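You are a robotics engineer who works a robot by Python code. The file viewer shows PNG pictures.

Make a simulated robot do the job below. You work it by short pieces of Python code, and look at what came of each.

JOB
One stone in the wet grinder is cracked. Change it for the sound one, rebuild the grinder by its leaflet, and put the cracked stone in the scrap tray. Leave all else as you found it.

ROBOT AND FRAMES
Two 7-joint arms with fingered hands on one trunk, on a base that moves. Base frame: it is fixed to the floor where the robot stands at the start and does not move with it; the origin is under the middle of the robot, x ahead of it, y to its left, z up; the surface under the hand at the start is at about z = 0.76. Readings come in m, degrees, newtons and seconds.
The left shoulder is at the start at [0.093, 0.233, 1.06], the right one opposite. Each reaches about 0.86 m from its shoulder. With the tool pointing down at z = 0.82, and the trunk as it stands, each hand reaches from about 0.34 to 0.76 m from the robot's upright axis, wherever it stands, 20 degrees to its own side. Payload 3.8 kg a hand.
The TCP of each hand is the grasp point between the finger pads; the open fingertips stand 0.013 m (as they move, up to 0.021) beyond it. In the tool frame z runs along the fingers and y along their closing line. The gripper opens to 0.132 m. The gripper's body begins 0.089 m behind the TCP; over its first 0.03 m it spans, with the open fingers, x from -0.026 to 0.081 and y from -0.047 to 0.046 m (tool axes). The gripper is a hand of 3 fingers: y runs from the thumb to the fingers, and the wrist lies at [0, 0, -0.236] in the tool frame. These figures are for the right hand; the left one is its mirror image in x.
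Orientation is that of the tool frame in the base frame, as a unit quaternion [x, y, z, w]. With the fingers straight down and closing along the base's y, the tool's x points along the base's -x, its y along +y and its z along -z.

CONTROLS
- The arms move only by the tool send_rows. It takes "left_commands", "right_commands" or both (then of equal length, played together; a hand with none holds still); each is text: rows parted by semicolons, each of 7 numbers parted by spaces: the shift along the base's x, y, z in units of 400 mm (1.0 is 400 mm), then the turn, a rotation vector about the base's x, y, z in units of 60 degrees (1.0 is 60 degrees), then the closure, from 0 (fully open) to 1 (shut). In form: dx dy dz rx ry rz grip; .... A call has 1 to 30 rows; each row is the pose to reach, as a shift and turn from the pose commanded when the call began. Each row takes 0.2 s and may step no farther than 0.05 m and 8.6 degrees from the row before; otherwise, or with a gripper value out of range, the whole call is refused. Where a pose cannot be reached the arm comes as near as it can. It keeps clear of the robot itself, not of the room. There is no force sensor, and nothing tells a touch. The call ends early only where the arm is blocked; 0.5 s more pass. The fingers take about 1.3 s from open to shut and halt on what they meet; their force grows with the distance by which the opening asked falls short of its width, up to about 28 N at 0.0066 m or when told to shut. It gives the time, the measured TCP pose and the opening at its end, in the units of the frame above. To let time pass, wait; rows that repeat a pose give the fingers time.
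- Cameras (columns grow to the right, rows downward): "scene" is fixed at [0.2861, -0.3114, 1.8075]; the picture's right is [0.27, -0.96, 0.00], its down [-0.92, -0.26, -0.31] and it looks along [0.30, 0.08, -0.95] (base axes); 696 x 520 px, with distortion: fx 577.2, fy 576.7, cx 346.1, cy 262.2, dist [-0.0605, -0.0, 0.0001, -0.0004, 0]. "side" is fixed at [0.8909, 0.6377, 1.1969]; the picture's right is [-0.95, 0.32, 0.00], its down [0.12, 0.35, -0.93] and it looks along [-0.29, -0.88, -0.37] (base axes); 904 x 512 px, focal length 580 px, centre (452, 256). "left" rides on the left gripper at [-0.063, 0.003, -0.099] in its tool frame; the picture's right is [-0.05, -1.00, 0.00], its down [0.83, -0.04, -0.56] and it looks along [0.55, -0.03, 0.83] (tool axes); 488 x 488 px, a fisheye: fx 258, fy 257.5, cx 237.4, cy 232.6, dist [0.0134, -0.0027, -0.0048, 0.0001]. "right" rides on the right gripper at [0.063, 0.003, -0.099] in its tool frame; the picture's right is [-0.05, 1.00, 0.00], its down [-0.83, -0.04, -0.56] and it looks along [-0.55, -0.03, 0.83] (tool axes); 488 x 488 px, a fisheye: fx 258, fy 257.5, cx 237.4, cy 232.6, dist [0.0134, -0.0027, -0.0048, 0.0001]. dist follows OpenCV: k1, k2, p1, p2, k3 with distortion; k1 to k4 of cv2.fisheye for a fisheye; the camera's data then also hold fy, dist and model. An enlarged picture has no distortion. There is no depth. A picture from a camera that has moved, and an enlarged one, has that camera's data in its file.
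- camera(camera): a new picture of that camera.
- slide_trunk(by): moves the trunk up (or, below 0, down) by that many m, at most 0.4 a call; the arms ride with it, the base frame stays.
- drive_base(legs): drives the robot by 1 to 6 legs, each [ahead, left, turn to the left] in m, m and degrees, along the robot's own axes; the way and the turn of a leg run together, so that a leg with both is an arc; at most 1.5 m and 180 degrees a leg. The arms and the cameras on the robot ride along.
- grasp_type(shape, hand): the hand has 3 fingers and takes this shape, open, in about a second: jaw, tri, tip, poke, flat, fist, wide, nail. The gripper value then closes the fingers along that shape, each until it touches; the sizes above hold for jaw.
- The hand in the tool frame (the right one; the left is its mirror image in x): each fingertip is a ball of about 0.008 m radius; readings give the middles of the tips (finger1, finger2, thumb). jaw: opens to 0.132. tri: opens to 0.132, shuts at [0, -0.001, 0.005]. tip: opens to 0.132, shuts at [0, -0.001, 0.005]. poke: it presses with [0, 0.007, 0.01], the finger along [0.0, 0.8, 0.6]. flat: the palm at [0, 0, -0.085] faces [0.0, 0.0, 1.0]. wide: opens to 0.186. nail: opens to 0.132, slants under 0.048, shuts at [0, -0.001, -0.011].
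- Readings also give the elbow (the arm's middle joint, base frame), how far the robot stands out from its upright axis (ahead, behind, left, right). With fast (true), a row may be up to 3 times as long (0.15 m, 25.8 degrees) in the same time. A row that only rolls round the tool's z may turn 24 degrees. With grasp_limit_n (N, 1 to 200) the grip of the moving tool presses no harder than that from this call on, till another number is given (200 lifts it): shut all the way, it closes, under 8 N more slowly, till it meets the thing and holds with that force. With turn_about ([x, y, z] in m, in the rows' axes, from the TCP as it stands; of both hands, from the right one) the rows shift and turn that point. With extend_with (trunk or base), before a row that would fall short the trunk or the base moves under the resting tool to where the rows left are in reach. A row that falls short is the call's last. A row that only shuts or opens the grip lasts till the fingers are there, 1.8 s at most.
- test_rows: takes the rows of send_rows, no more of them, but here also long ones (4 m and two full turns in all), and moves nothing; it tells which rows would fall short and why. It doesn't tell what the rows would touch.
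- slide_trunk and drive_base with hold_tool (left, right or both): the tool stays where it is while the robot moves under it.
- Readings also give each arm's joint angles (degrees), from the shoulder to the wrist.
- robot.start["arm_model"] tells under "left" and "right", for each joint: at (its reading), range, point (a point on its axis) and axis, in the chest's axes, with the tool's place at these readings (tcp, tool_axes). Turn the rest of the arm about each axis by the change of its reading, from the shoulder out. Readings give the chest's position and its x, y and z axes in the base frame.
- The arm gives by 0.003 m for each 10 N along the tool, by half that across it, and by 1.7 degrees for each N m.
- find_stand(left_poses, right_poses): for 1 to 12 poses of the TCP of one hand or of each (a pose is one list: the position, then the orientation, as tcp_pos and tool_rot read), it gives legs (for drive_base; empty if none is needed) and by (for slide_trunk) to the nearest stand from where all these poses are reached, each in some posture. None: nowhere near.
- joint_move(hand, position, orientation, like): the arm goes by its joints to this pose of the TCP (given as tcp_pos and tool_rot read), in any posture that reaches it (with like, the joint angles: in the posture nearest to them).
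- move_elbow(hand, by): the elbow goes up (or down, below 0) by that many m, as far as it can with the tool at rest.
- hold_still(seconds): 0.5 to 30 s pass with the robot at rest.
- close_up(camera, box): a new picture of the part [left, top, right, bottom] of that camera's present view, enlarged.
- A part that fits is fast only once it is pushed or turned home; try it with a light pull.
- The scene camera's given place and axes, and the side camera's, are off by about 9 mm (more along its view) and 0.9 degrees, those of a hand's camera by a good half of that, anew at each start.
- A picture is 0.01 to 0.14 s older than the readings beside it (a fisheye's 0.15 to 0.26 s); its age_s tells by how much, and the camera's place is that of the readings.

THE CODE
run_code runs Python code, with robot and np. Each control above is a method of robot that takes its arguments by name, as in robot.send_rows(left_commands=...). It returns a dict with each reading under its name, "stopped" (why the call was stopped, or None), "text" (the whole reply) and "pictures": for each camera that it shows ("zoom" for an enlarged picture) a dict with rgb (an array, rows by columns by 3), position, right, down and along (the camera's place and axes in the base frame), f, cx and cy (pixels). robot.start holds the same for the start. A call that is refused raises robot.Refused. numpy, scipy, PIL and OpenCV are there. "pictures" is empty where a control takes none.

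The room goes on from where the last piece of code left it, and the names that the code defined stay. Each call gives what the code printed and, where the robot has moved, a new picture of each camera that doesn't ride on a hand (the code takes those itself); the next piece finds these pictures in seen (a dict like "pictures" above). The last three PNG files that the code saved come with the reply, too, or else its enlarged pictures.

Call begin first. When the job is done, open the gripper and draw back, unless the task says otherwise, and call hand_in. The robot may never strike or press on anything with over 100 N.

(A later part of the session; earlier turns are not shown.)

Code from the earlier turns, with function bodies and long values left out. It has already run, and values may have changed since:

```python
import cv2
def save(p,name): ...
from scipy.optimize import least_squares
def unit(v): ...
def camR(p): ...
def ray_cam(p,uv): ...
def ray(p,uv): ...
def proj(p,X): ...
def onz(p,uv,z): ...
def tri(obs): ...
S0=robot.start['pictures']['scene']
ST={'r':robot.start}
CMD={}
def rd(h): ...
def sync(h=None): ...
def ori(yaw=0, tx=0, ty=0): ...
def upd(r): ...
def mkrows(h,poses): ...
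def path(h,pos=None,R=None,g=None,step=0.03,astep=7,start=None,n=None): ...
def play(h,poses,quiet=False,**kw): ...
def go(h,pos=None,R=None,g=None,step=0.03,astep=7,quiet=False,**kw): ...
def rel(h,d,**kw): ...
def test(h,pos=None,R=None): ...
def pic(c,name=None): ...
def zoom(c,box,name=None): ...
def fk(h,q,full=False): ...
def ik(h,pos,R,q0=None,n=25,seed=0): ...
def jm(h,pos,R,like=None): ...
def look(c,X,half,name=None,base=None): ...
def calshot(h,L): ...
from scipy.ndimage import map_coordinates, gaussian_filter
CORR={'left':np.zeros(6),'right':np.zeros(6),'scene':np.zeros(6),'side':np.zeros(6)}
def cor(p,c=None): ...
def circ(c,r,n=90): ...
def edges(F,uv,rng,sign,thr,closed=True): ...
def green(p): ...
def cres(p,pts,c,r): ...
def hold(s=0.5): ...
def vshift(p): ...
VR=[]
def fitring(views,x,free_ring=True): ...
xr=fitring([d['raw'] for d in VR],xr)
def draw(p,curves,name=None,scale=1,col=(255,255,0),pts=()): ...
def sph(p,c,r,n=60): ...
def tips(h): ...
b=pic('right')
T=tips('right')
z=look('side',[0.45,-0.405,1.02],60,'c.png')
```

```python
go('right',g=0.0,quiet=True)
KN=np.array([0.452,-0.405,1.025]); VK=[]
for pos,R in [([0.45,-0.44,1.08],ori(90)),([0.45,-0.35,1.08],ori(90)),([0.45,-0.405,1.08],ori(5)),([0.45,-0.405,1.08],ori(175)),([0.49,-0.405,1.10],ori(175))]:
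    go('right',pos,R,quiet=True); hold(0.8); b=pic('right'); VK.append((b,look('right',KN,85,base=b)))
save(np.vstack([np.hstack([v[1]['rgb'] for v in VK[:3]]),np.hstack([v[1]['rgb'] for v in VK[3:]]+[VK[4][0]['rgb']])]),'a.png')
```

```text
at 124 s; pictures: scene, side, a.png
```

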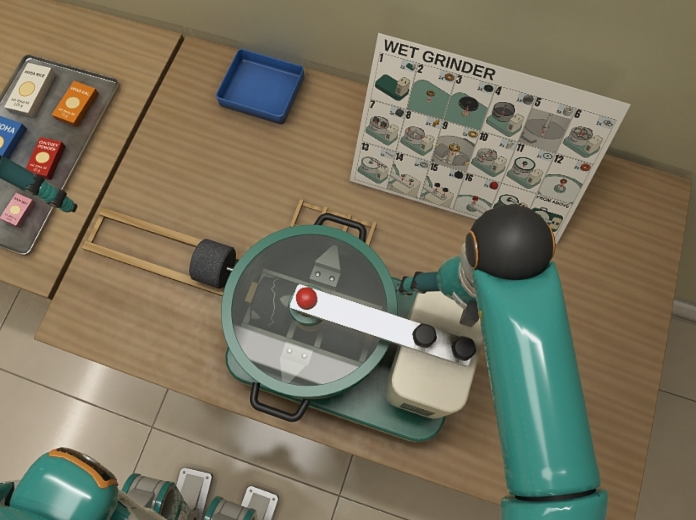

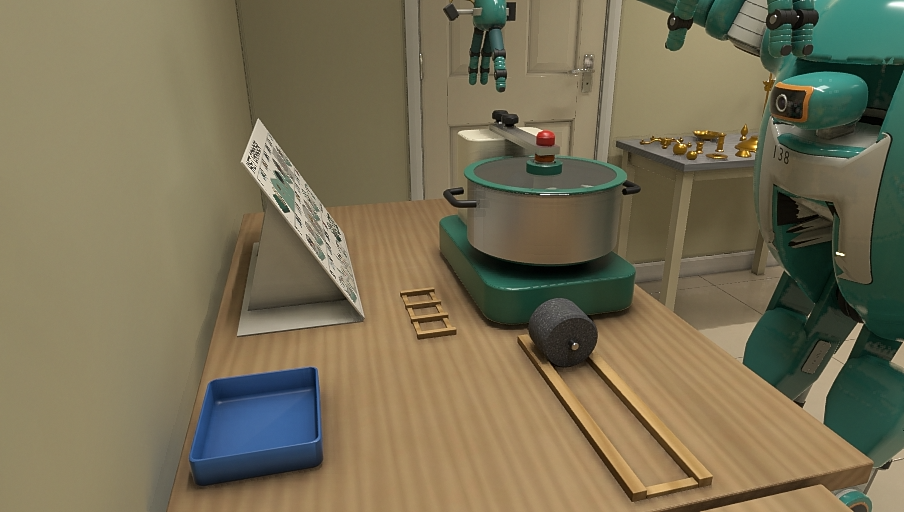

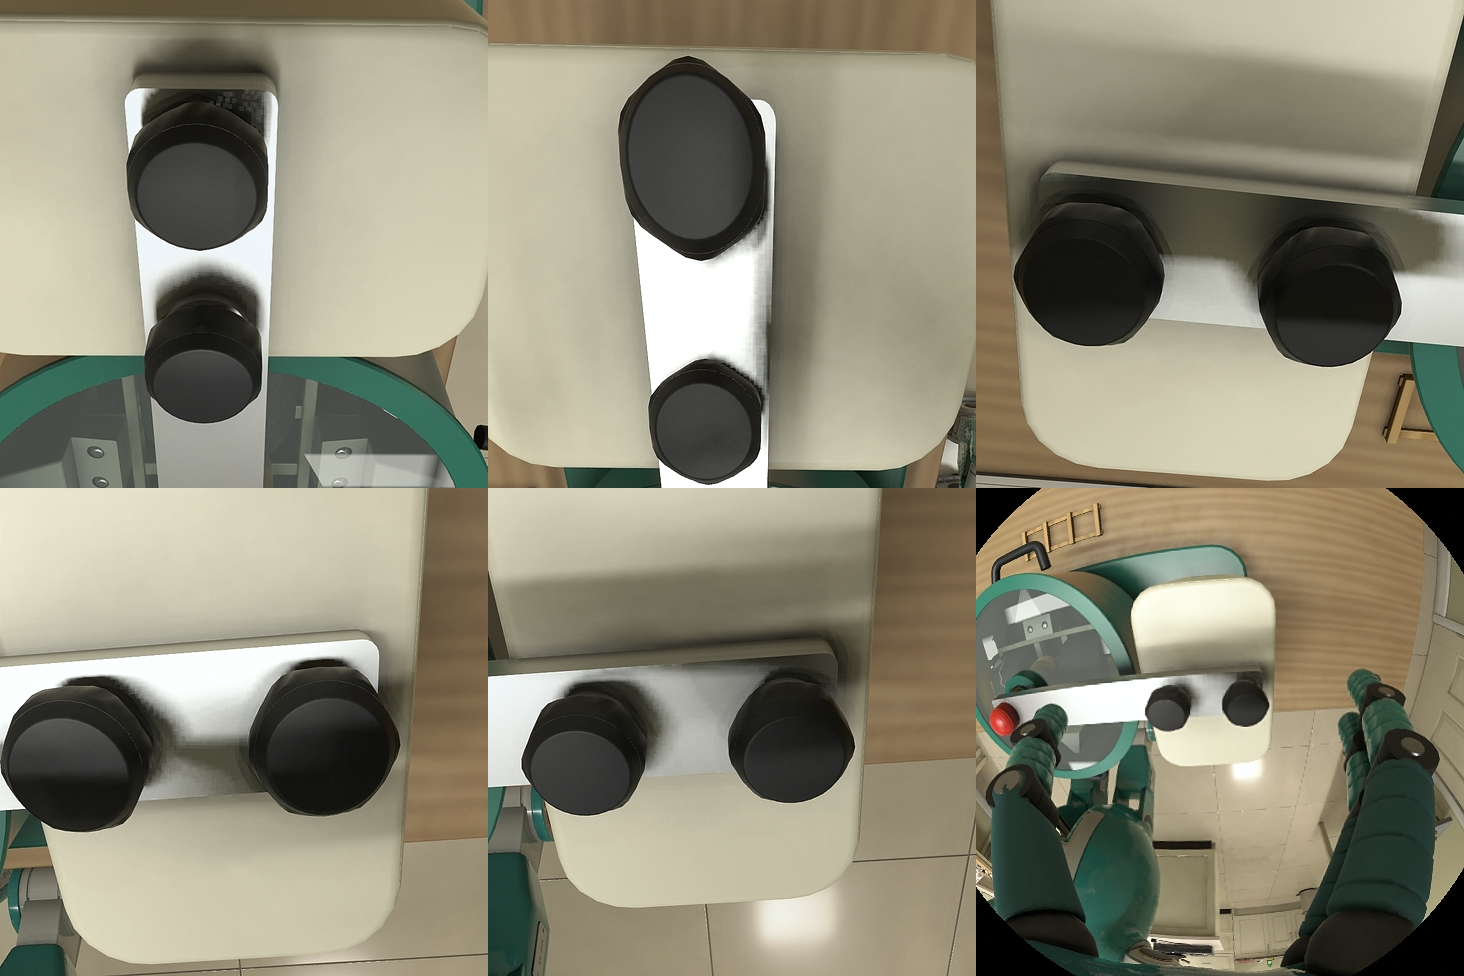

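```python
def gray(p,s=0.8): return gaussian_filter(p['rgb'].astype(float).mean(2),s)
def fitcirc(views,c,r,F=gray,sign=0,thr=1.0,rngs=(8,4,3),fixz=False,fixr=False,show=True):
    x=np.r_[c,r]; Fs=[F(p) for p in views]; Q=[cor(p) for p in views]
    for rng in rngs:
        obs=[edges(f,proj(q,circ(x[:3],x[3],72)),rng,sign,thr) for f,q in zip(Fs,Q)]
        x0=x.copy()
        o=least_squares(lambda x:np.concatenate([cres(q,e,x[:3],x[3]) for q,e in zip(Q,obs) if len(e)>3]+[[(x[2]-x0[2])*(1e6 if fixz else 1),(x[3]-x0[3])*(1e6 if fixr else 1)]]),x,loss='soft_l1',f_scale=1,x_scale=1e-3); x=o.x
    if show: print('circ',x,'med px',np.median(np.abs(o.fun)).round(2),[len(e) for e in obs])
    return x
def T3(obs): return tri([(cor(p),uv) for p,uv in obs])
Z=[v[1] for v in VK]
k2=T3([(Z[0],(196,189)),(Z[1],(206,155)),(Z[2],(106,288)),(Z[3],(329,262)),(Z[4],(305,266))]); print(k2)
k1=T3([(Z[0],(204,385)),(Z[1],(217,430)),(Z[2],(357,312)),(Z[3],(70,280)),(Z[4],(96,284))]); print(k1)
K1=fitcirc(Z,k1[0],0.013,thr=0.5,sign=-1,rngs=(6,4)); K2=fitcirc(Z,k2[0],0.013,thr=0.5,sign=-1,rngs=(6,4))
ims=[draw(p,[circ(K1[:3],K1[3],150),circ(K2[:3],K2[3],150)]) for p in Z]
# cap: largest circle
ZC=[d['cap'] for d in VR if 'cap' in d]
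def red(p): a=p['rgb'].astype(float); return gaussian_filter((a[...,0]-a[...,1])/(a[...,0]+a[...,1]+20)*100,0.8)
def capres(x):
    out=[]
    for p,e in zip(ZC,CE):
        q=cor(p); 
        pts=np.vstack([circ([x[0],x[1],x[2]],x[4],48),circ([x[0],x[1],x[3]],x[4],48)])
        uv=proj(q,pts); out.append(((uv@DIR.T).max(0)-e))
    return np.concatenate(out)
a=np.radians(np.arange(0,360,15)); a=a[(a<0.3)|(a>np.pi-0.3)]; DIR=np.c_[np.cos(a),np.sin(a)]
CE=[]
for p in ZC:
    m=(red(p)>28).astype(np.uint8); n,l,s,_=cv2.connectedComponentsWithStats(m); m=l==(1+s[1:,4].argmax()); v,u=np.nonzero(m); CE.append((np.c_[u,v]@DIR.T).max(0))
o=least_squares(capres,[0.468,-0.2035,1.008,1.02,0.016],loss='cauchy',f_scale=2,x_scale=1e-3); print(o.x,np.median(np.abs(o.fun))); CP=o.x
ims.append(draw(ZC[1],[circ([CP[0],CP[1],CP[2]],CP[4],150),circ([CP[0],CP[1],CP[3]],CP[4],150)]))
save(np.vstack([np.hstack(ims[:3]),np.hstack(ims[3:6])]),'a.png')
```

```text
(array([ 0.4539, -0.4296,  1.0367]), array([0.0008, 0.0008, 0.0007, 0.0006, 0.0013]))
(array([ 0.4571, -0.3736,  1.0378]), array([0.0004, 0.0005, 0.001 , 0.0012, 0.0012]))
circ [ 0.4574 -0.3736  1.039   0.0125] med px 1.24 [68, 70, 46, 62, 27]
circ [ 0.4546 -0.4292  1.0365  0.013 ] med px 1.09 [25, 72, 48, 11, 21]
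[ 0.4678 -0.2032  1.0253  1.0294  0.0146] 2.697187013781587
at 124 s; pictures: a.png
```

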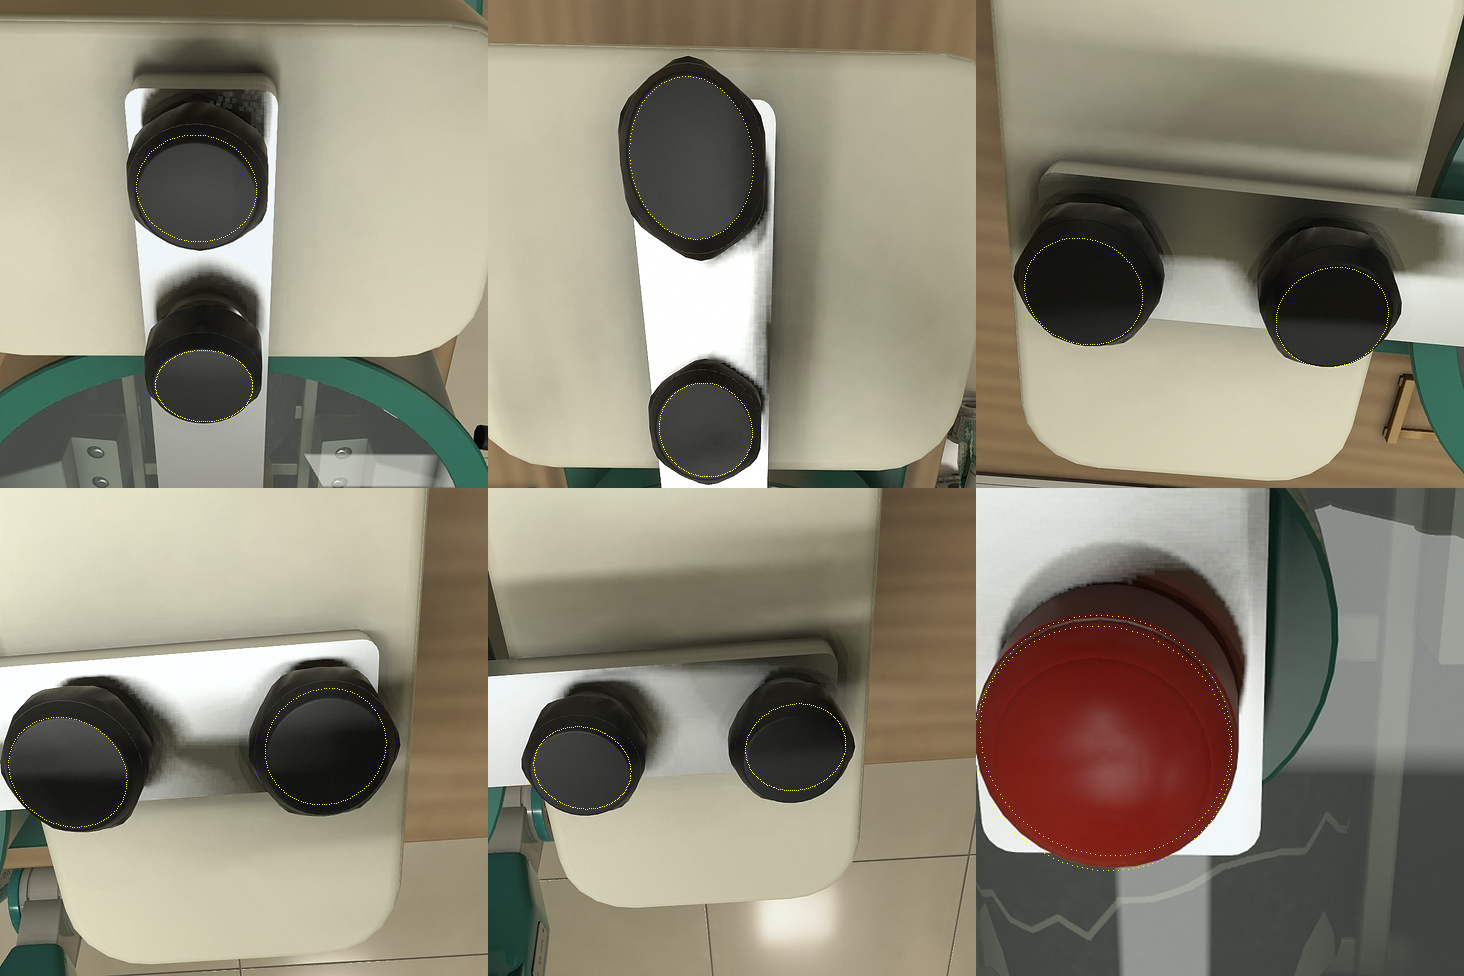

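```python
GY=-3.45
VT=[]
go('right',[0.50,-0.35,1.10],ori(90),quiet=True)
for pos,R,X,half in [([0.58,-0.26,1.03],ori(90),[0.68,-0.17,0.765],50),([0.58,-0.10,1.03],ori(60),[0.68,-0.17,0.765],50),([0.52,0.0,1.0],ori(90),[0.53,0.02,0.8],60),([0.54,0.02,0.96],ori(130),[0.53,0.02,0.8],60)]:
    try: go('right',pos,R,quiet=True)
    except RuntimeError as e: print(e)
    hold(0.8); b=pic('right'); VT.append((b,look('right',X,half,base=b))); print(ST['r']['right_joint angles'])
save(np.vstack([np.hstack([v[0]['rgb'] for v in VT]),np.hstack([v[1]['rgb'] for v in VT])]),'a.png')
```

```text
[114.0, 56.9, -103.1, 68.0, -63.7, 81.9, 28.9]
[117.7, 37.6, -103.0, 60.6, -59.8, 81.1, 71.0]
[117.9, 30.1, -100.1, 70.5, -62.7, 76.0, 58.1]
[111.4, 23.6, -96.2, 60.8, -68.2, 77.3, 16.0]
at 137 s; pictures: scene, side, a.png
```

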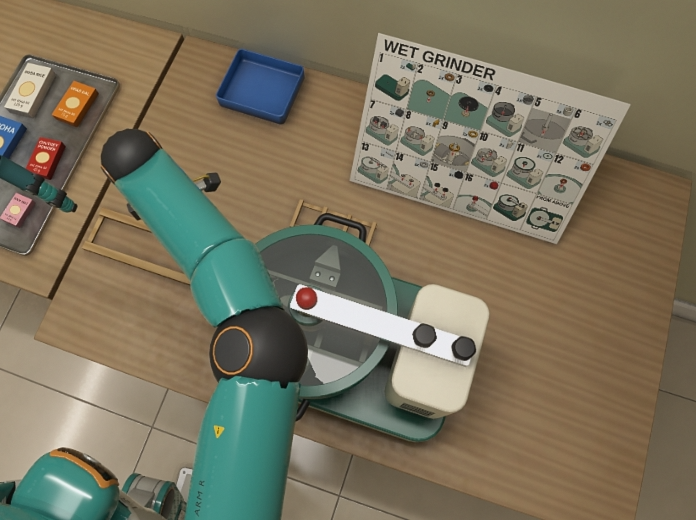

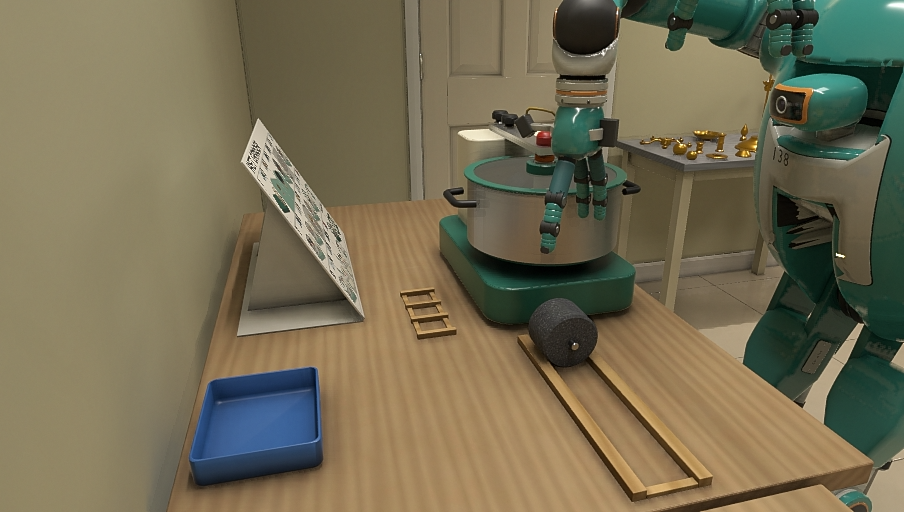

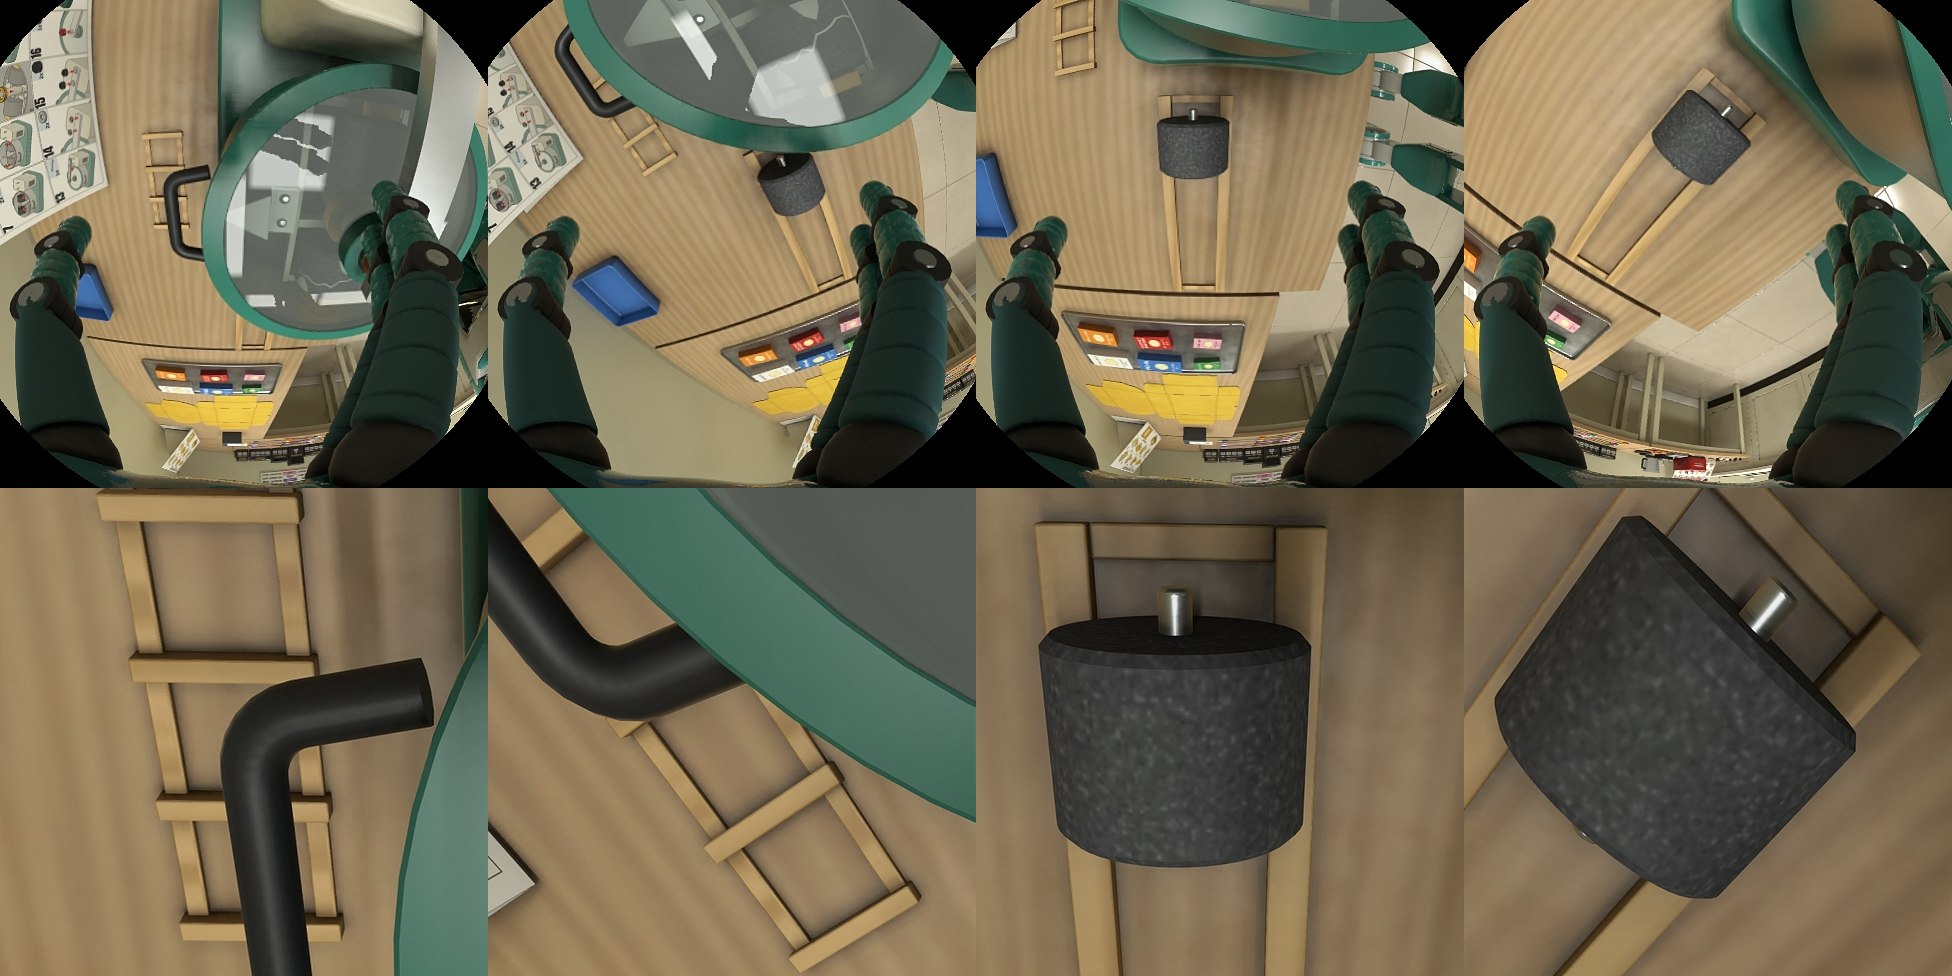

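```python
go('right',[0.52,0.02,1.11],ori(90),quiet=True); go('right',[0.47,-0.30,1.13],ori(90),quiet=True); hold(0.8)
ZS1=zoom('side',[385,270,615,400],'a.png'); ZS2=zoom('side',[600,440,730,512],'b.png')
ZC1=zoom('scene',[70,180,390,300],'c.png')
```

```text
at 142 s; pictures: scene, side, a.png, b.png, c.png
```

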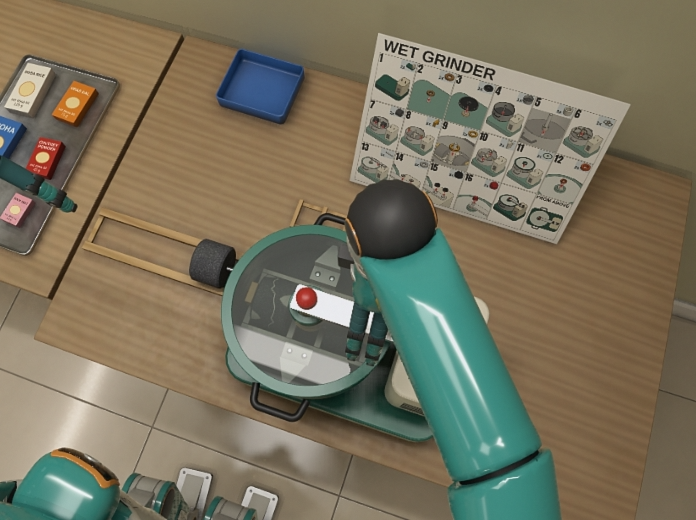

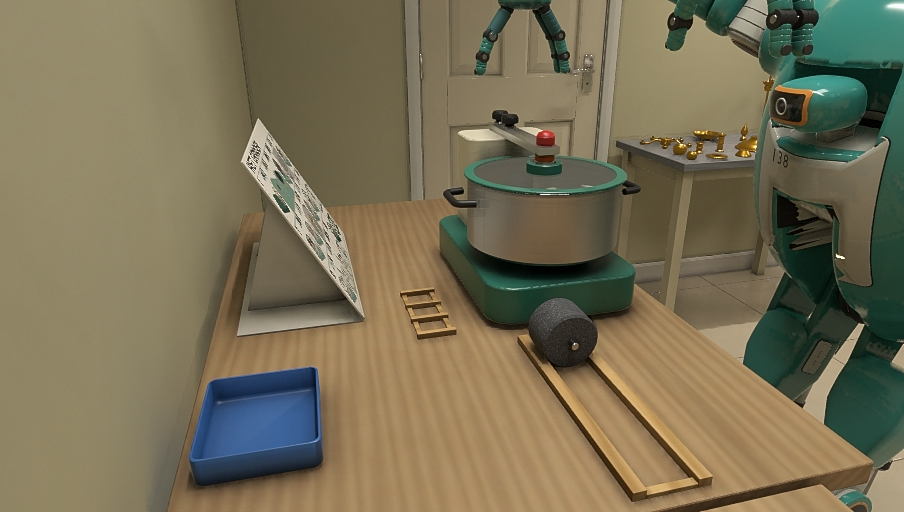

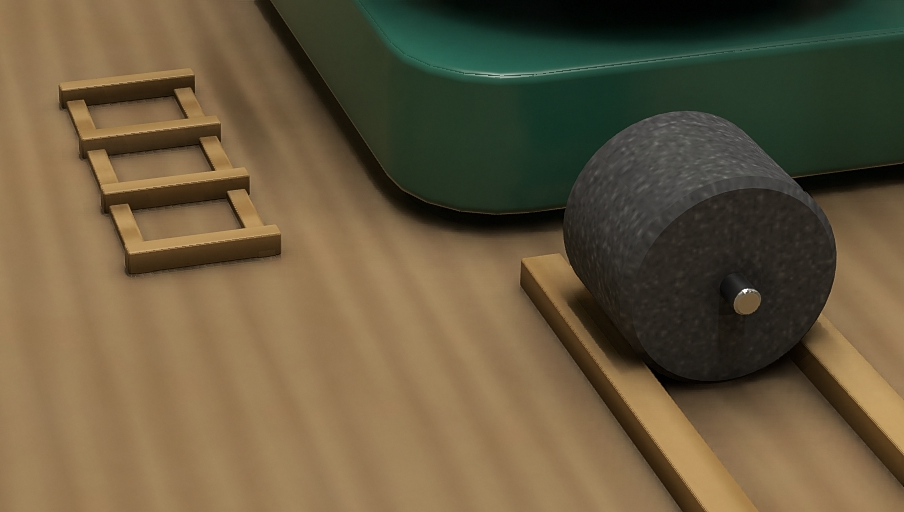

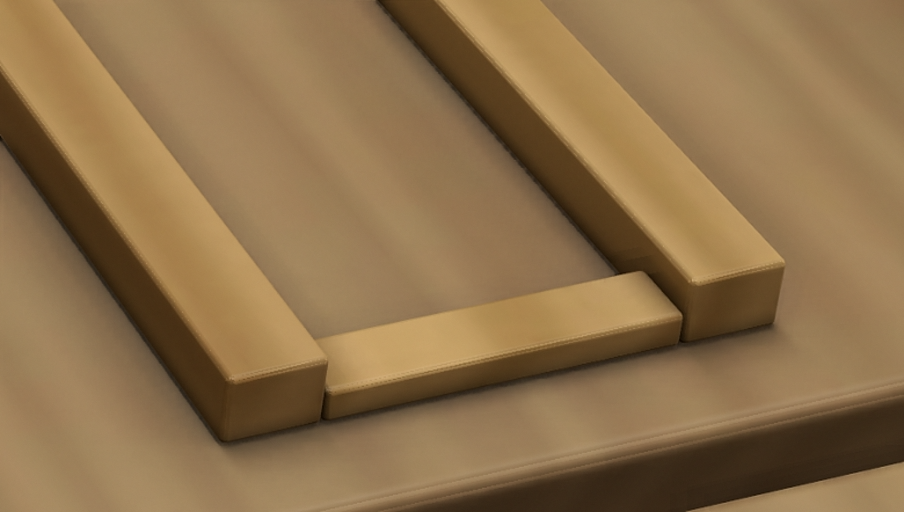

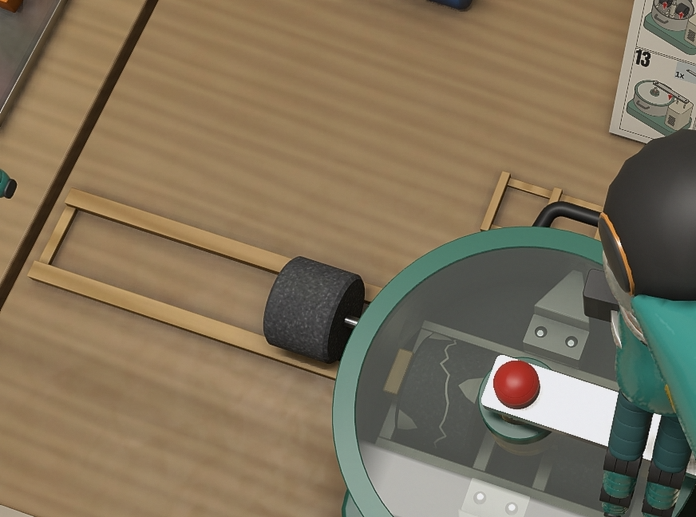

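```python
ZSK=z
ZSR=zoom('side',[450,110,650,223]); ZCR=S0
PT={'A':[(ZS1,(128,253)),(ZC1,(503,172)),(VT[0][1],(183,451)),(VT[1][1],(311,483))],
    'B':[(ZS1,(281,233)),(VT[0][1],(341,453)),(VT[1][1],(431,411))],
    'C':[(ZS1,(521,259)),(VT[2][1],(59,38)),(VT[3][0],(241,69))],
    'D':[(VT[2][1],(351,41)),(VT[3][1],(456,168))],
    'E':[(ZS2,(230,383)),(ZC1,(72,188)),(VT[2][0],(198,290))],
    'F':[(ZS2,(784,266)),(ZC1,(29,276)),(VT[2][0],(248,291))],
    'G':[(ZS1,(61,85)),(VT[0][1],(99,12))],
    'ax':[(ZS1,(747,301)),(VT[3][1],(118,350))]}
del PT['ax']
FIX=[(ZSK,(533,202),[0.4574,-0.3736,1.039]),(ZSK,(461,172),[0.4542,-0.429,1.039]),(S0,(424.5,335),[0.4574,-0.3736,1.039]),(S0,(464,347.7),[0.4542,-0.429,1.039])]
names=list(PT); x=np.r_[np.zeros(12),np.concatenate([T3(PT[n])[0] for n in names])]
def cc(p,x): return cor(p,{'side':x[:6],'scene':x[6:12]}.get(p['cam']))
def rayerr(q,uv,X):
    d=ray(q,uv); v=X-q['position']; return (v-d*(v@d))*1000
eS=eC=np.zeros((0,2))
for it in range(4):
    def f(x):
        o=[]
        for i,n in enumerate(names):
            for p,uv in PT[n]: o.append(rayerr(cc(p,x),uv,x[12+3*i:15+3*i]))
        for p,uv,X in FIX: o.append(rayerr(cc(p,x),uv,np.array(X)))
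        if len(eS): o.append(cres(cc(ZSR,x),eS,xr[:3],xr[3])*0.1)
        if len(eC): o.append(cres(cc(S0,x),eC,xr[:3],xr[3])*0.5)
        o+= [x[:3]/0.01,x[3:6]/0.015,x[6:9]/0.01,x[9:12]/0.015]
        return np.concatenate(o)
    o=least_squares(f,x,loss='soft_l1',x_scale=1e-3); x=o.x
    eS=edges(green(ZSR),proj(cc(ZSR,x),circ(xr[:3],xr[3],120)),8,1,4); eC=edges(green(S0),proj(cc(S0,x),circ(xr[:3],xr[3],120)),4,1,6)
    print(x[:3]*1000,np.degrees(x[3:6]),x[6:9]*1000,np.degrees(x[9:12]),np.abs(o.fun).max(),len(eS),len(eC))
CORR['side']=x[:6].copy(); CORR['scene']=x[6:12].copy()
for i,n in enumerate(names): print(n,x[12+3*i:15+3*i],T3(PT[n])[1]*1000)
draw(ZSR,[circ(xr[:3],xr[3],400),circ([0.4574,-0.3736,1.039],0.0125),circ([0.4678,-0.2033,1.0275],0.015)],'a.png')
zz=zoom('side',[460,0,600,80]); draw(zz,[sph(zz,t,0.008,120) for t in tips('right')],'b.png')
```

```text
[-3.1212  1.7976  5.5764] [ 0.1935 -0.6247  0.0653] [ 3.0519 -6.4438  2.3669] [-0.207  -0.1378  0.4209] 1.4381641227802409 95 97
[-2.4     7.413   1.4189] [ 0.4155 -0.6933  0.0856] [ 3.5884 -4.7949  1.2184] [-0.1275 -0.1886  0.3854] 1.6960035309977872 114 96
[-1.8399  7.7304  1.3464] [ 0.4314 -0.7281  0.1123] [ 3.7156 -4.7294  1.3054] [-0.1235 -0.1978  0.3842] 1.7094849381671262 114 96
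[-1.8233  7.7501  1.3714] [ 0.4327 -0.729   0.1124] [ 3.7053 -4.7362  1.3033] [-0.1239 -0.1972  0.3844] 1.7096398855034556 114 96
A [ 0.7132 -0.0995  0.7675] [0.3367 0.2139 0.8669 0.8077]
B [ 0.6535 -0.0959  0.7675] [0.3303 0.806  0.8253]
C [ 0.5765 -0.0434  0.7702] [0.7287 0.8819 1.593 ]
D [ 0.4873 -0.0386  0.7695] [0.2553 0.2553]
E [0.5955 0.2741 0.7691] [0.1588 0.5088 0.5924]
F [0.5065 0.2791 0.7691] [0.1194 0.5524 0.5284]
G [ 0.7033 -0.2539  0.7673] [0.0148 0.0148]
at 142 s; pictures: a.png, b.png
```

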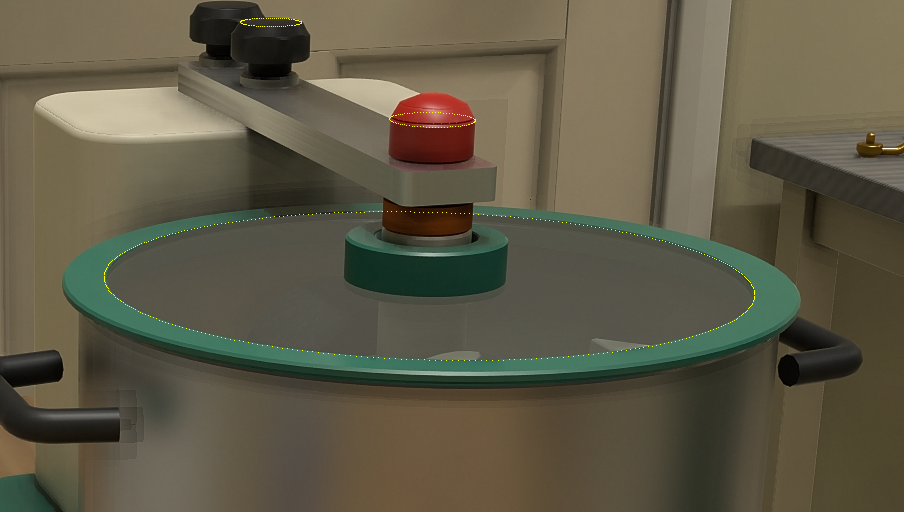

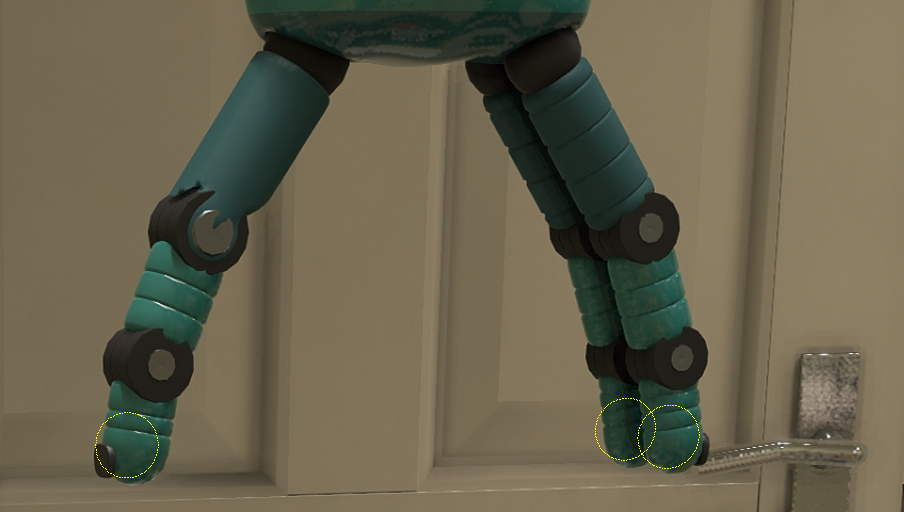

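```python
AX=np.array([0.4678,-0.2034]); K1=np.array([0.4575,-0.3736]); K2=np.array([0.4542,-0.4288])
def hgt(p,uv,xy,r=0):
    q=cor(p); d=ray(q,uv); o=q['position']; n=unit(np.array(xy)-o[:2]); t=((np.array(xy)-n*r-o[:2])@n)/(d[:2]@n); X=o+d*t
    return np.array([X[2],(X[:2]-xy)@np.array([n[1],-n[0]])])
for n,uv,r in [('cap bottom',(433,163),.015),('cap band',(433,126),.015),('cap top',(433,95),0),('spacer bot',(428,236),.0155),('hub top',(426,258),.0285),('hub bot',(426,297),.0285),('hubL',(345,260),0),('hubR',(507,260),0),('spL',(383,215),0),('spR',(473,215),0),('rim L',(63,280),0),('rim R',(800,298),0),('rim bot',(430,383),.13)]:
    print(n,hgt(ZSR,uv,AX,r))
for n,uv,r in [('knob side top',(533,226),.016),('knob side bot',(533,272),.016),('neck bot',(533,292),.009),('washer top',(533,298),.012),('washer bot',(533,311),.012),('L',(468,245),0),('R',(600,245),0),('nL',(497,280),0),('nR',(569,280),0),('wL',(484,297),0),('wR',(581,297),0)]:
    print(n,hgt(ZSK,uv,K1,r))
print(hgt(ZSR,(495,167),AX+[-0.016,0.018]),hgt(ZSR,(495,200),AX+[-0.016,0.018]))
for n,p,uv in [('E',ZS2,(224,441))]: print(hgt(p,uv,[0.5955,0.2741]))
print(robot.test_rows(right_commands=mkrows('right',path('right',[0.40,0.06,1.1],ori(90+GY))+path('right',[0.40,0.06,0.775],start=(np.array([0.40,0.06,1.1]),ori(90+GY),0))))['text'])
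```

```text
cap bottom [1.0149 0.0012]
cap band [1.0278 0.0006]
cap top [1.036 0.   ]
spacer bot [0.9892 0.0008]
hub top [0.9843 0.0005]
hub bot [0.9704 0.0012]
hubL [ 0.9763 -0.0284]
hubR [0.978  0.0292]
spL [ 0.993  -0.0155]
spR [0.9939 0.0163]
rim L [ 0.9658 -0.1314]
rim R [0.9673 0.132 ]
rim bot [0.9671 0.0038]
knob side top [1.0352 0.0002]
knob side bot [1.0242 0.0005]
neck bot [1.0183 0.0007]
washer top [1.0173 0.0007]
washer bot [1.0141 0.0008]
L [ 1.0282 -0.0157]
R [1.0285 0.0168]
nL [ 1.0197 -0.0083]
nR [1.0199 0.0095]
wL [ 1.0155 -0.0114]
wR [1.0157 0.0125]
[1.0128 0.0004] [1.0012 0.0011]
[0.759  0.0003]
every row is in reach
right fingertips at the last pose, as now bent (base frame): [[0.325, 0.052, 0.77], [0.327, 0.076, 0.77], [0.475, 0.055, 0.771]]
at 142 s; pictures: scene, side
```

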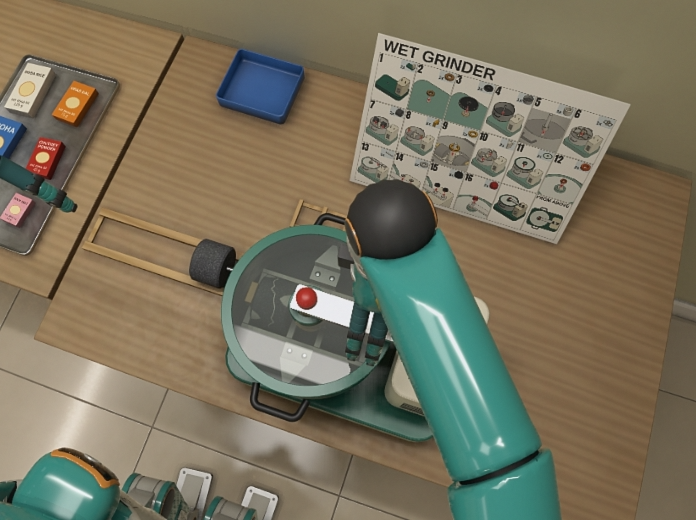

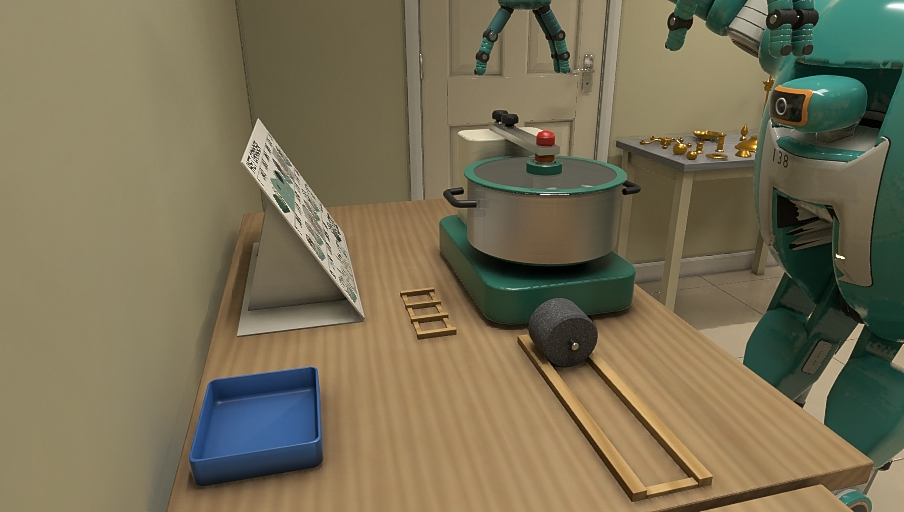

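```python
go('left',[0.33,0.46,1.12],ori(0))
Y=ori(90+GY)
go('right',[0.45,0.0,1.10],Y)
ims=[]
for sh in ('tri','tip','nail','jaw'):
    upd(robot.grasp_type(shape=sh,hand='right')); CMD['right'][2]=0
    for g in (0.5,0.7,0.8,0.9):
        go('right',g=g,quiet=True); hold(0.6); print(sh,g,ST['r']['right_gripper_width'],ST['r']['right_fingertips'])
        if g==0.8:
            ims.append(np.vstack([cv2.resize(look('side',rd('right')[0],55)['rgb'],(488,276)),look('right',rd('right')[0],90)['rgb']]))
    go('right',g=0,quiet=True)
save(np.hstack(ims),'a.png')
```

```text
left t=144.6 pos [0.3258 0.4609 1.1236] err mm [-4.2  0.9  3.6] deg [-0.1  0.  -0. ] w 0.1316
right t=147.4 pos [ 0.4487 -0.0004  1.1   ] err mm [-1.3 -0.4  0. ] deg [-0.2  0.2 -0.1] w 0.1307
tri 0.5 0.0668 [[0.0118, 0.0408, 0.0059], [-0.0121, 0.041, 0.006], [-0.0003, -0.0424, 0.0048]]
tri 0.7 0.0393 [[0.0117, 0.0268, 0.0047], [-0.0113, 0.0276, 0.0051], [-0.0007, -0.0285, 0.0041]]
tri 0.8 0.026 [[0.0113, 0.0211, 0.0053], [-0.0121, 0.0216, 0.0051], [-0.0006, -0.0219, 0.0037]]
tri 0.9 0.0131 [[0.0116, 0.0145, 0.0049], [-0.0119, 0.0145, 0.0053], [0.0001, -0.016, 0.0035]]
tip 0.5 0.065 [[0.0118, 0.041, 0.0045], [-0.0113, 0.0417, 0.0055], [0.0, -0.0416, 0.0042]]
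tip 0.7 0.0394 [[0.0119, 0.0269, 0.0051], [-0.0122, 0.027, 0.005], [0.0001, -0.0277, 0.004]]
tip 0.8 0.026 [[0.0122, 0.0209, 0.0052], [-0.0121, 0.0206, 0.005], [-0.0006, -0.0219, 0.0047]]
tip 0.9 0.0114 [[0.0117, 0.0137, 0.0045], [-0.0119, 0.0137, 0.0051], [0.0004, -0.015, 0.0036]]
nail 0.5 0.0664 [[0.0121, 0.0412, 0.0024], [-0.0121, 0.0413, 0.0024], [-0.0001, -0.0417, 0.0007]]
nail 0.7 0.0394 [[0.012, 0.0263, -0.0115], [-0.0115, 0.027, -0.0109], [0.0004, -0.0277, -0.0116]]
nail 0.8 0.0257 [[0.0125, 0.021, -0.0117], [-0.012, 0.0212, -0.0114], [-0.0008, -0.0215, -0.0115]]
nail 0.9 0.0116 [[0.0119, 0.0142, -0.0113], [-0.0125, 0.0139, -0.0109], [-0.0002, -0.0167, -0.0124]]
jaw 0.5 0.0659 [[0.0116, 0.0396, 0.005], [-0.0119, 0.041, 0.0049], [0.0001, -0.0421, 0.0049]]
jaw 0.7 0.0395 [[0.012, 0.0271, 0.0051], [-0.0113, 0.0275, 0.0055], [0.0003, -0.0284, 0.0038]]
jaw 0.8 0.0258 [[0.0115, 0.0208, 0.0047], [-0.0123, 0.0212, 0.0045], [-0.0002, -0.0218, 0.0038]]
jaw 0.9 0.0123 [[0.0124, 0.0146, 0.0059], [-0.0126, 0.0138, 0.0054], [0.0, -0.0151, 0.0038]]
at 187 s; pictures: scene, side, a.png
```

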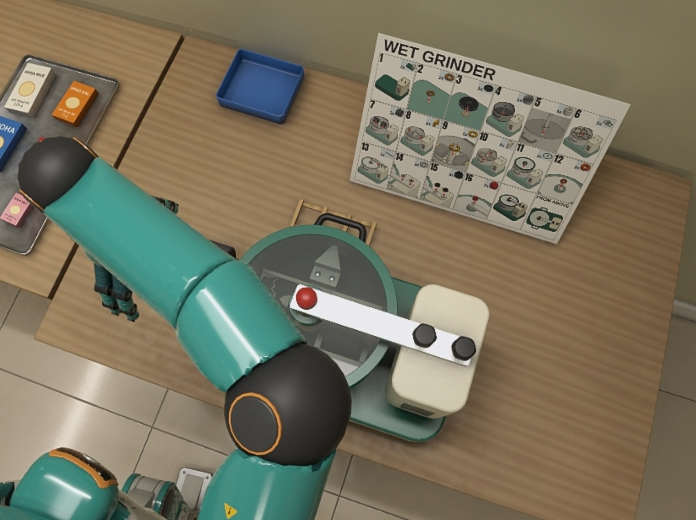

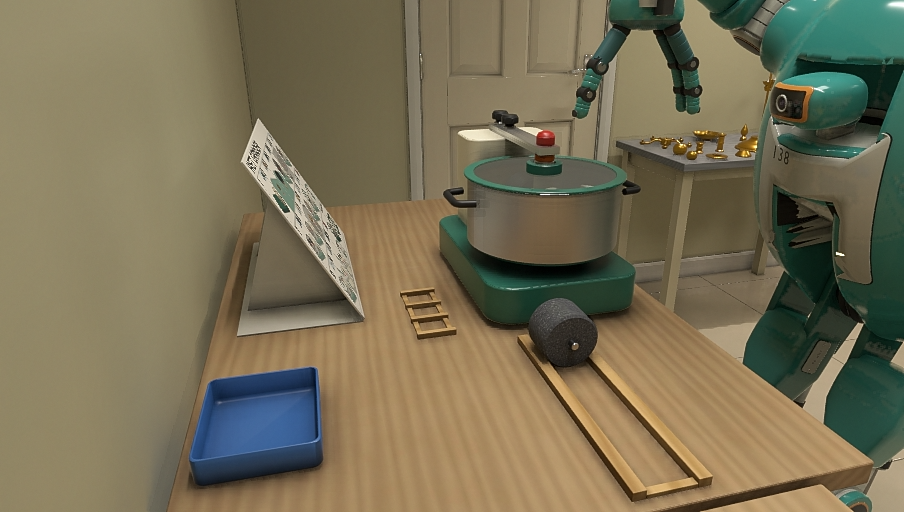

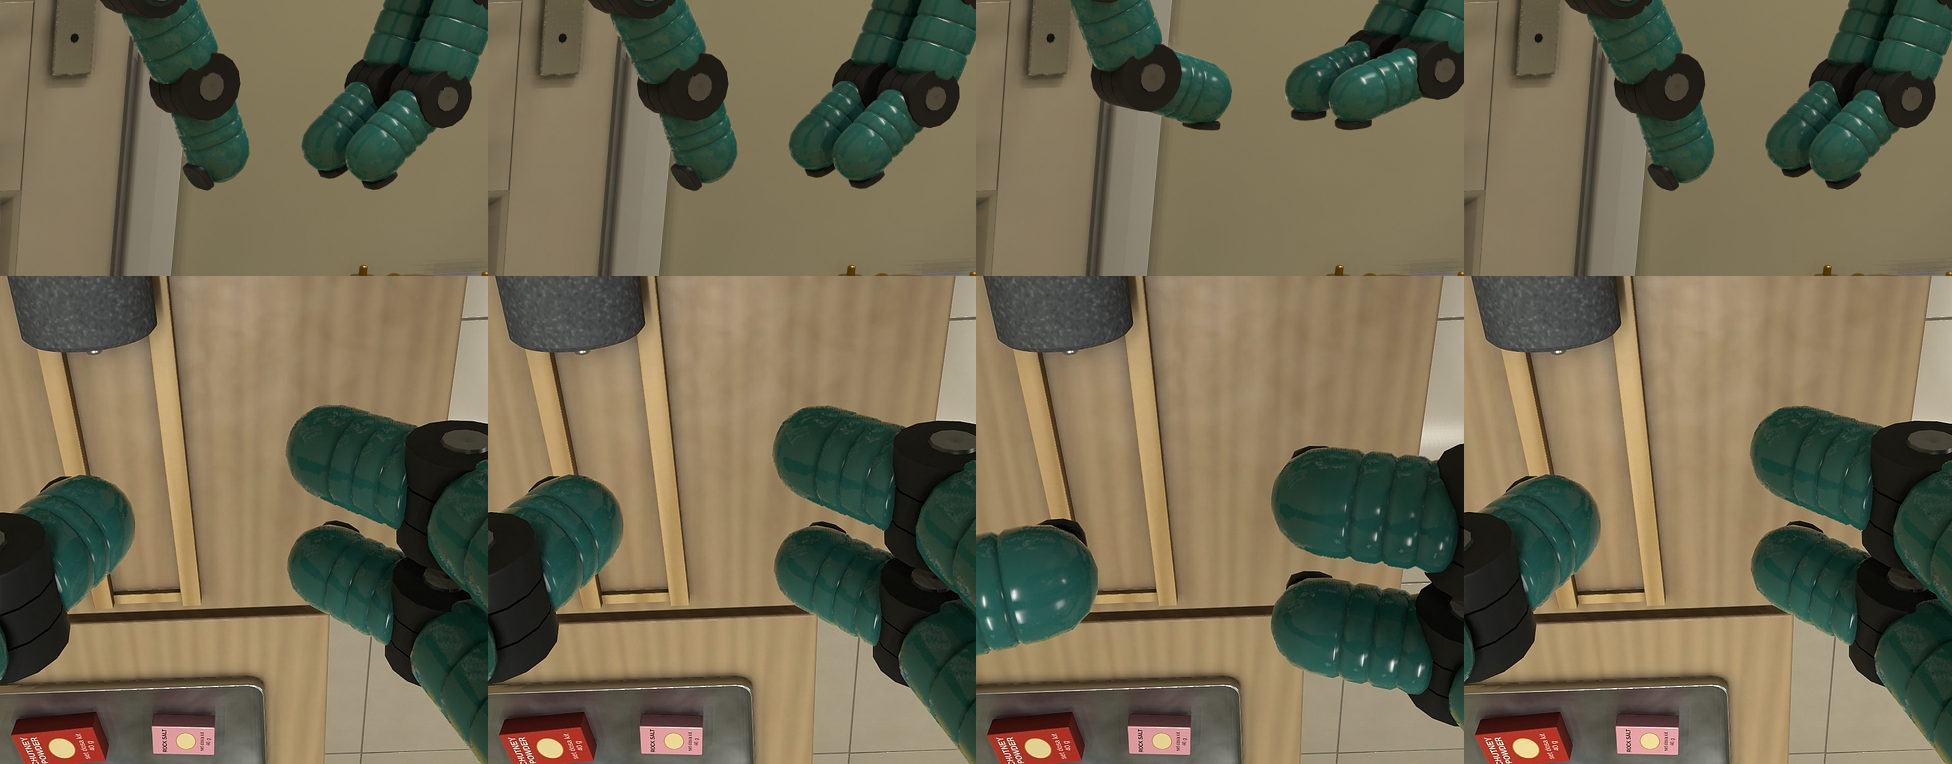

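```python
H='right'
def gw(w): return float(np.clip(1-w/0.1316,0,1))
def off3(r):
    a=r+0.008; b=np.sqrt(a*a-0.012**2); return -0.0005-(a+b)/2+a
def tcp_for(xy,z,r,R=None):
    R=Y if R is None else R
    return np.r_[xy,z]-R.apply([0,off3(r),0])
def settle(h='right',target=None,n=2,tol=0.0005,s=0.6):
    # rest, and take out any steady error against the target
    hold(s)
    return rd(h)[0]
def views(X=None,name='a.png',hs=45,hr=70,curves=(),h='right'):
    X=rd(h)[0] if X is None else X
    a=look('side',X,hs); b=look(h,X,hr)
    ia=draw(a,curves); ib=draw(b,curves)
    save(np.hstack([ia,np.pad(ib,((12,12),(0,0),(0,0)))]),name); return a,b
def fing(h='right'): r=ST['r']; print('w',r[h+'_gripper_width'],r[h+'_fingertips'],'tcp',r[h+'_tcp_pos'],'err',np.round((rd(h)[0]-CMD[h][0])*1000,1),np.degrees((rd(h)[1]*CMD[h][1].inv()).as_rotvec()).round(2))
Pcap=tcp_for(AX,1.0285,0.015)
go(H,Pcap+[0,0,0.06],Y,g=gw(0.05)); go(H,Pcap,step=0.012); hold(0.6); fing()
views();
```

```text
right t=189.3 pos [ 0.4687 -0.2045  1.0879] err mm [-0.3 -1.  -0.6] deg [-0.2  0.2  0. ] w 0.0467
right t=190.8 pos [ 0.4686 -0.2032  1.029 ] err mm [-0.4  0.3  0.5] deg [-0.2  0.2 -0.1] w 0.0506
w 0.0506 [[0.0121, 0.0328, 0.0048], [-0.0123, 0.0333, 0.0058], [0.0003, -0.0345, 0.0036]] tcp [0.4684, -0.2032, 1.0294] err [-0.6  0.3  0.9] [-0.08  0.08 -0.11]
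at 191 s; pictures: scene, side, a.png
```

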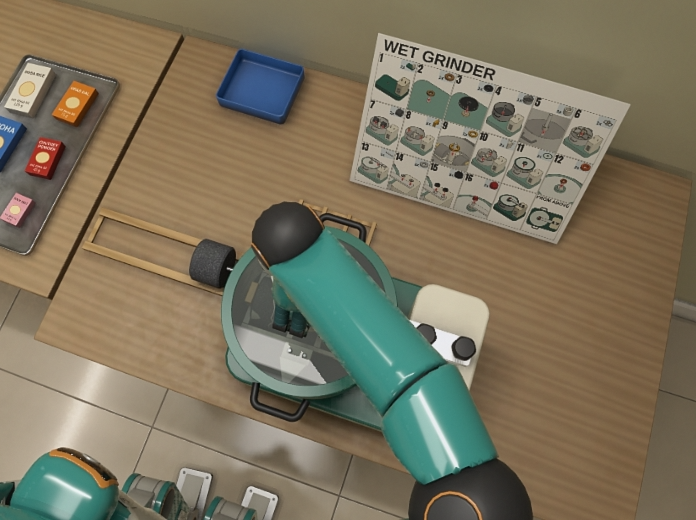

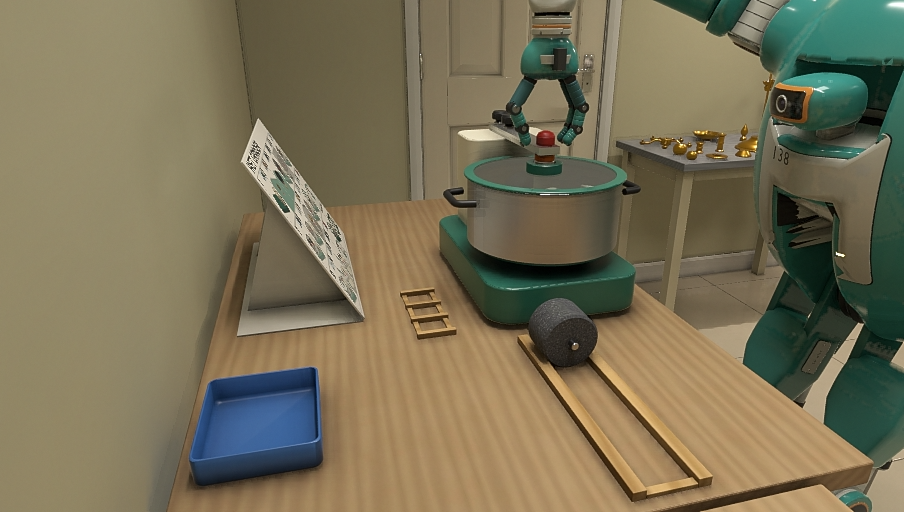

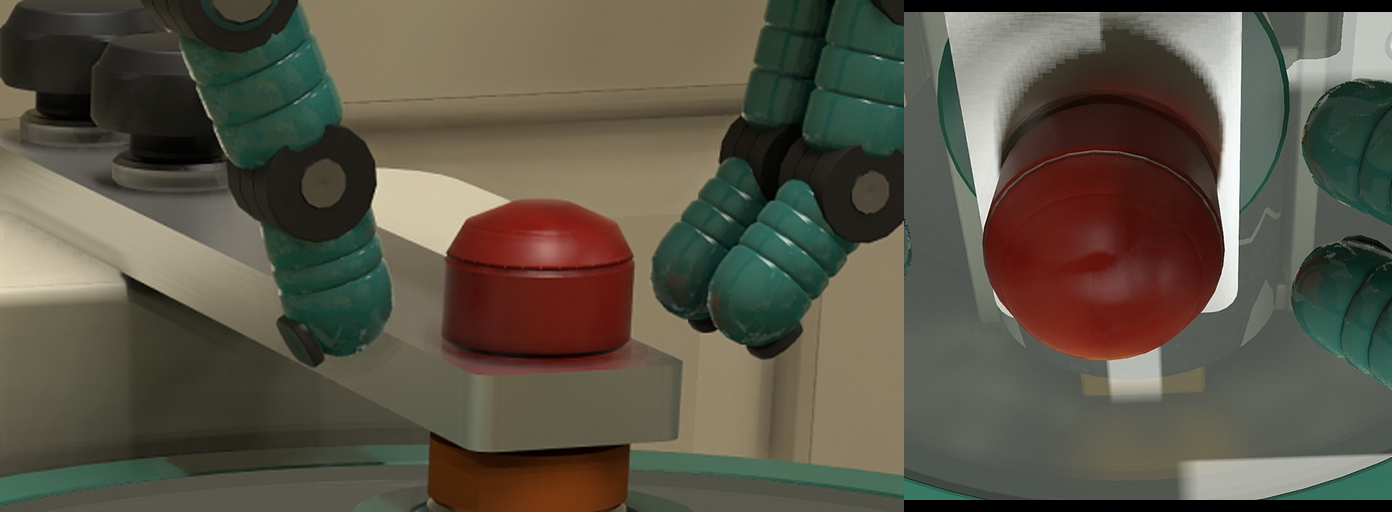

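```python
REC={}
def grip(N=20,h='right',g=1.0):
    go(h,g=g,quiet=True,grasp_limit_n=N); hold(0.6); fing(h)
grip(20)
a0,b0=views(name='a.png'); REC['cap']=dict(tcp=rd(H),cmd=CMD[H][0].copy(),side=a0,hand=b0,tips=ST['r']['right_fingertips'])
rel(H,[0,0,0.004],step=0.002); hold(0.6); fing()
views(REC['cap']['tcp'][0],name='b.png');
```

```text
w 0.0213 [[0.0115, 0.0148, 0.0035], [-0.0123, 0.014, 0.0042], [0.0002, -0.0158, 0.0019]] tcp [0.4689, -0.2029, 1.0294] err [-0.1  0.6  0.9] [-0.16  0.17  0.05]
right t=194.6 pos [ 0.4696 -0.2029  1.0284] err mm [ 0.6  0.6 -4.1] deg [-0.2  0.2  0. ] w 0.0207
w 0.0199 [[0.0118, 0.015, 0.0059], [-0.0119, 0.0146, 0.0044], [0.0002, -0.0158, 0.0019]] tcp [0.4679, -0.2031, 1.033] err [-1.1  0.4  0.5] [-0.25 -0.07 -0.04]
at 195 s; pictures: scene, side, a.png, b.png
```

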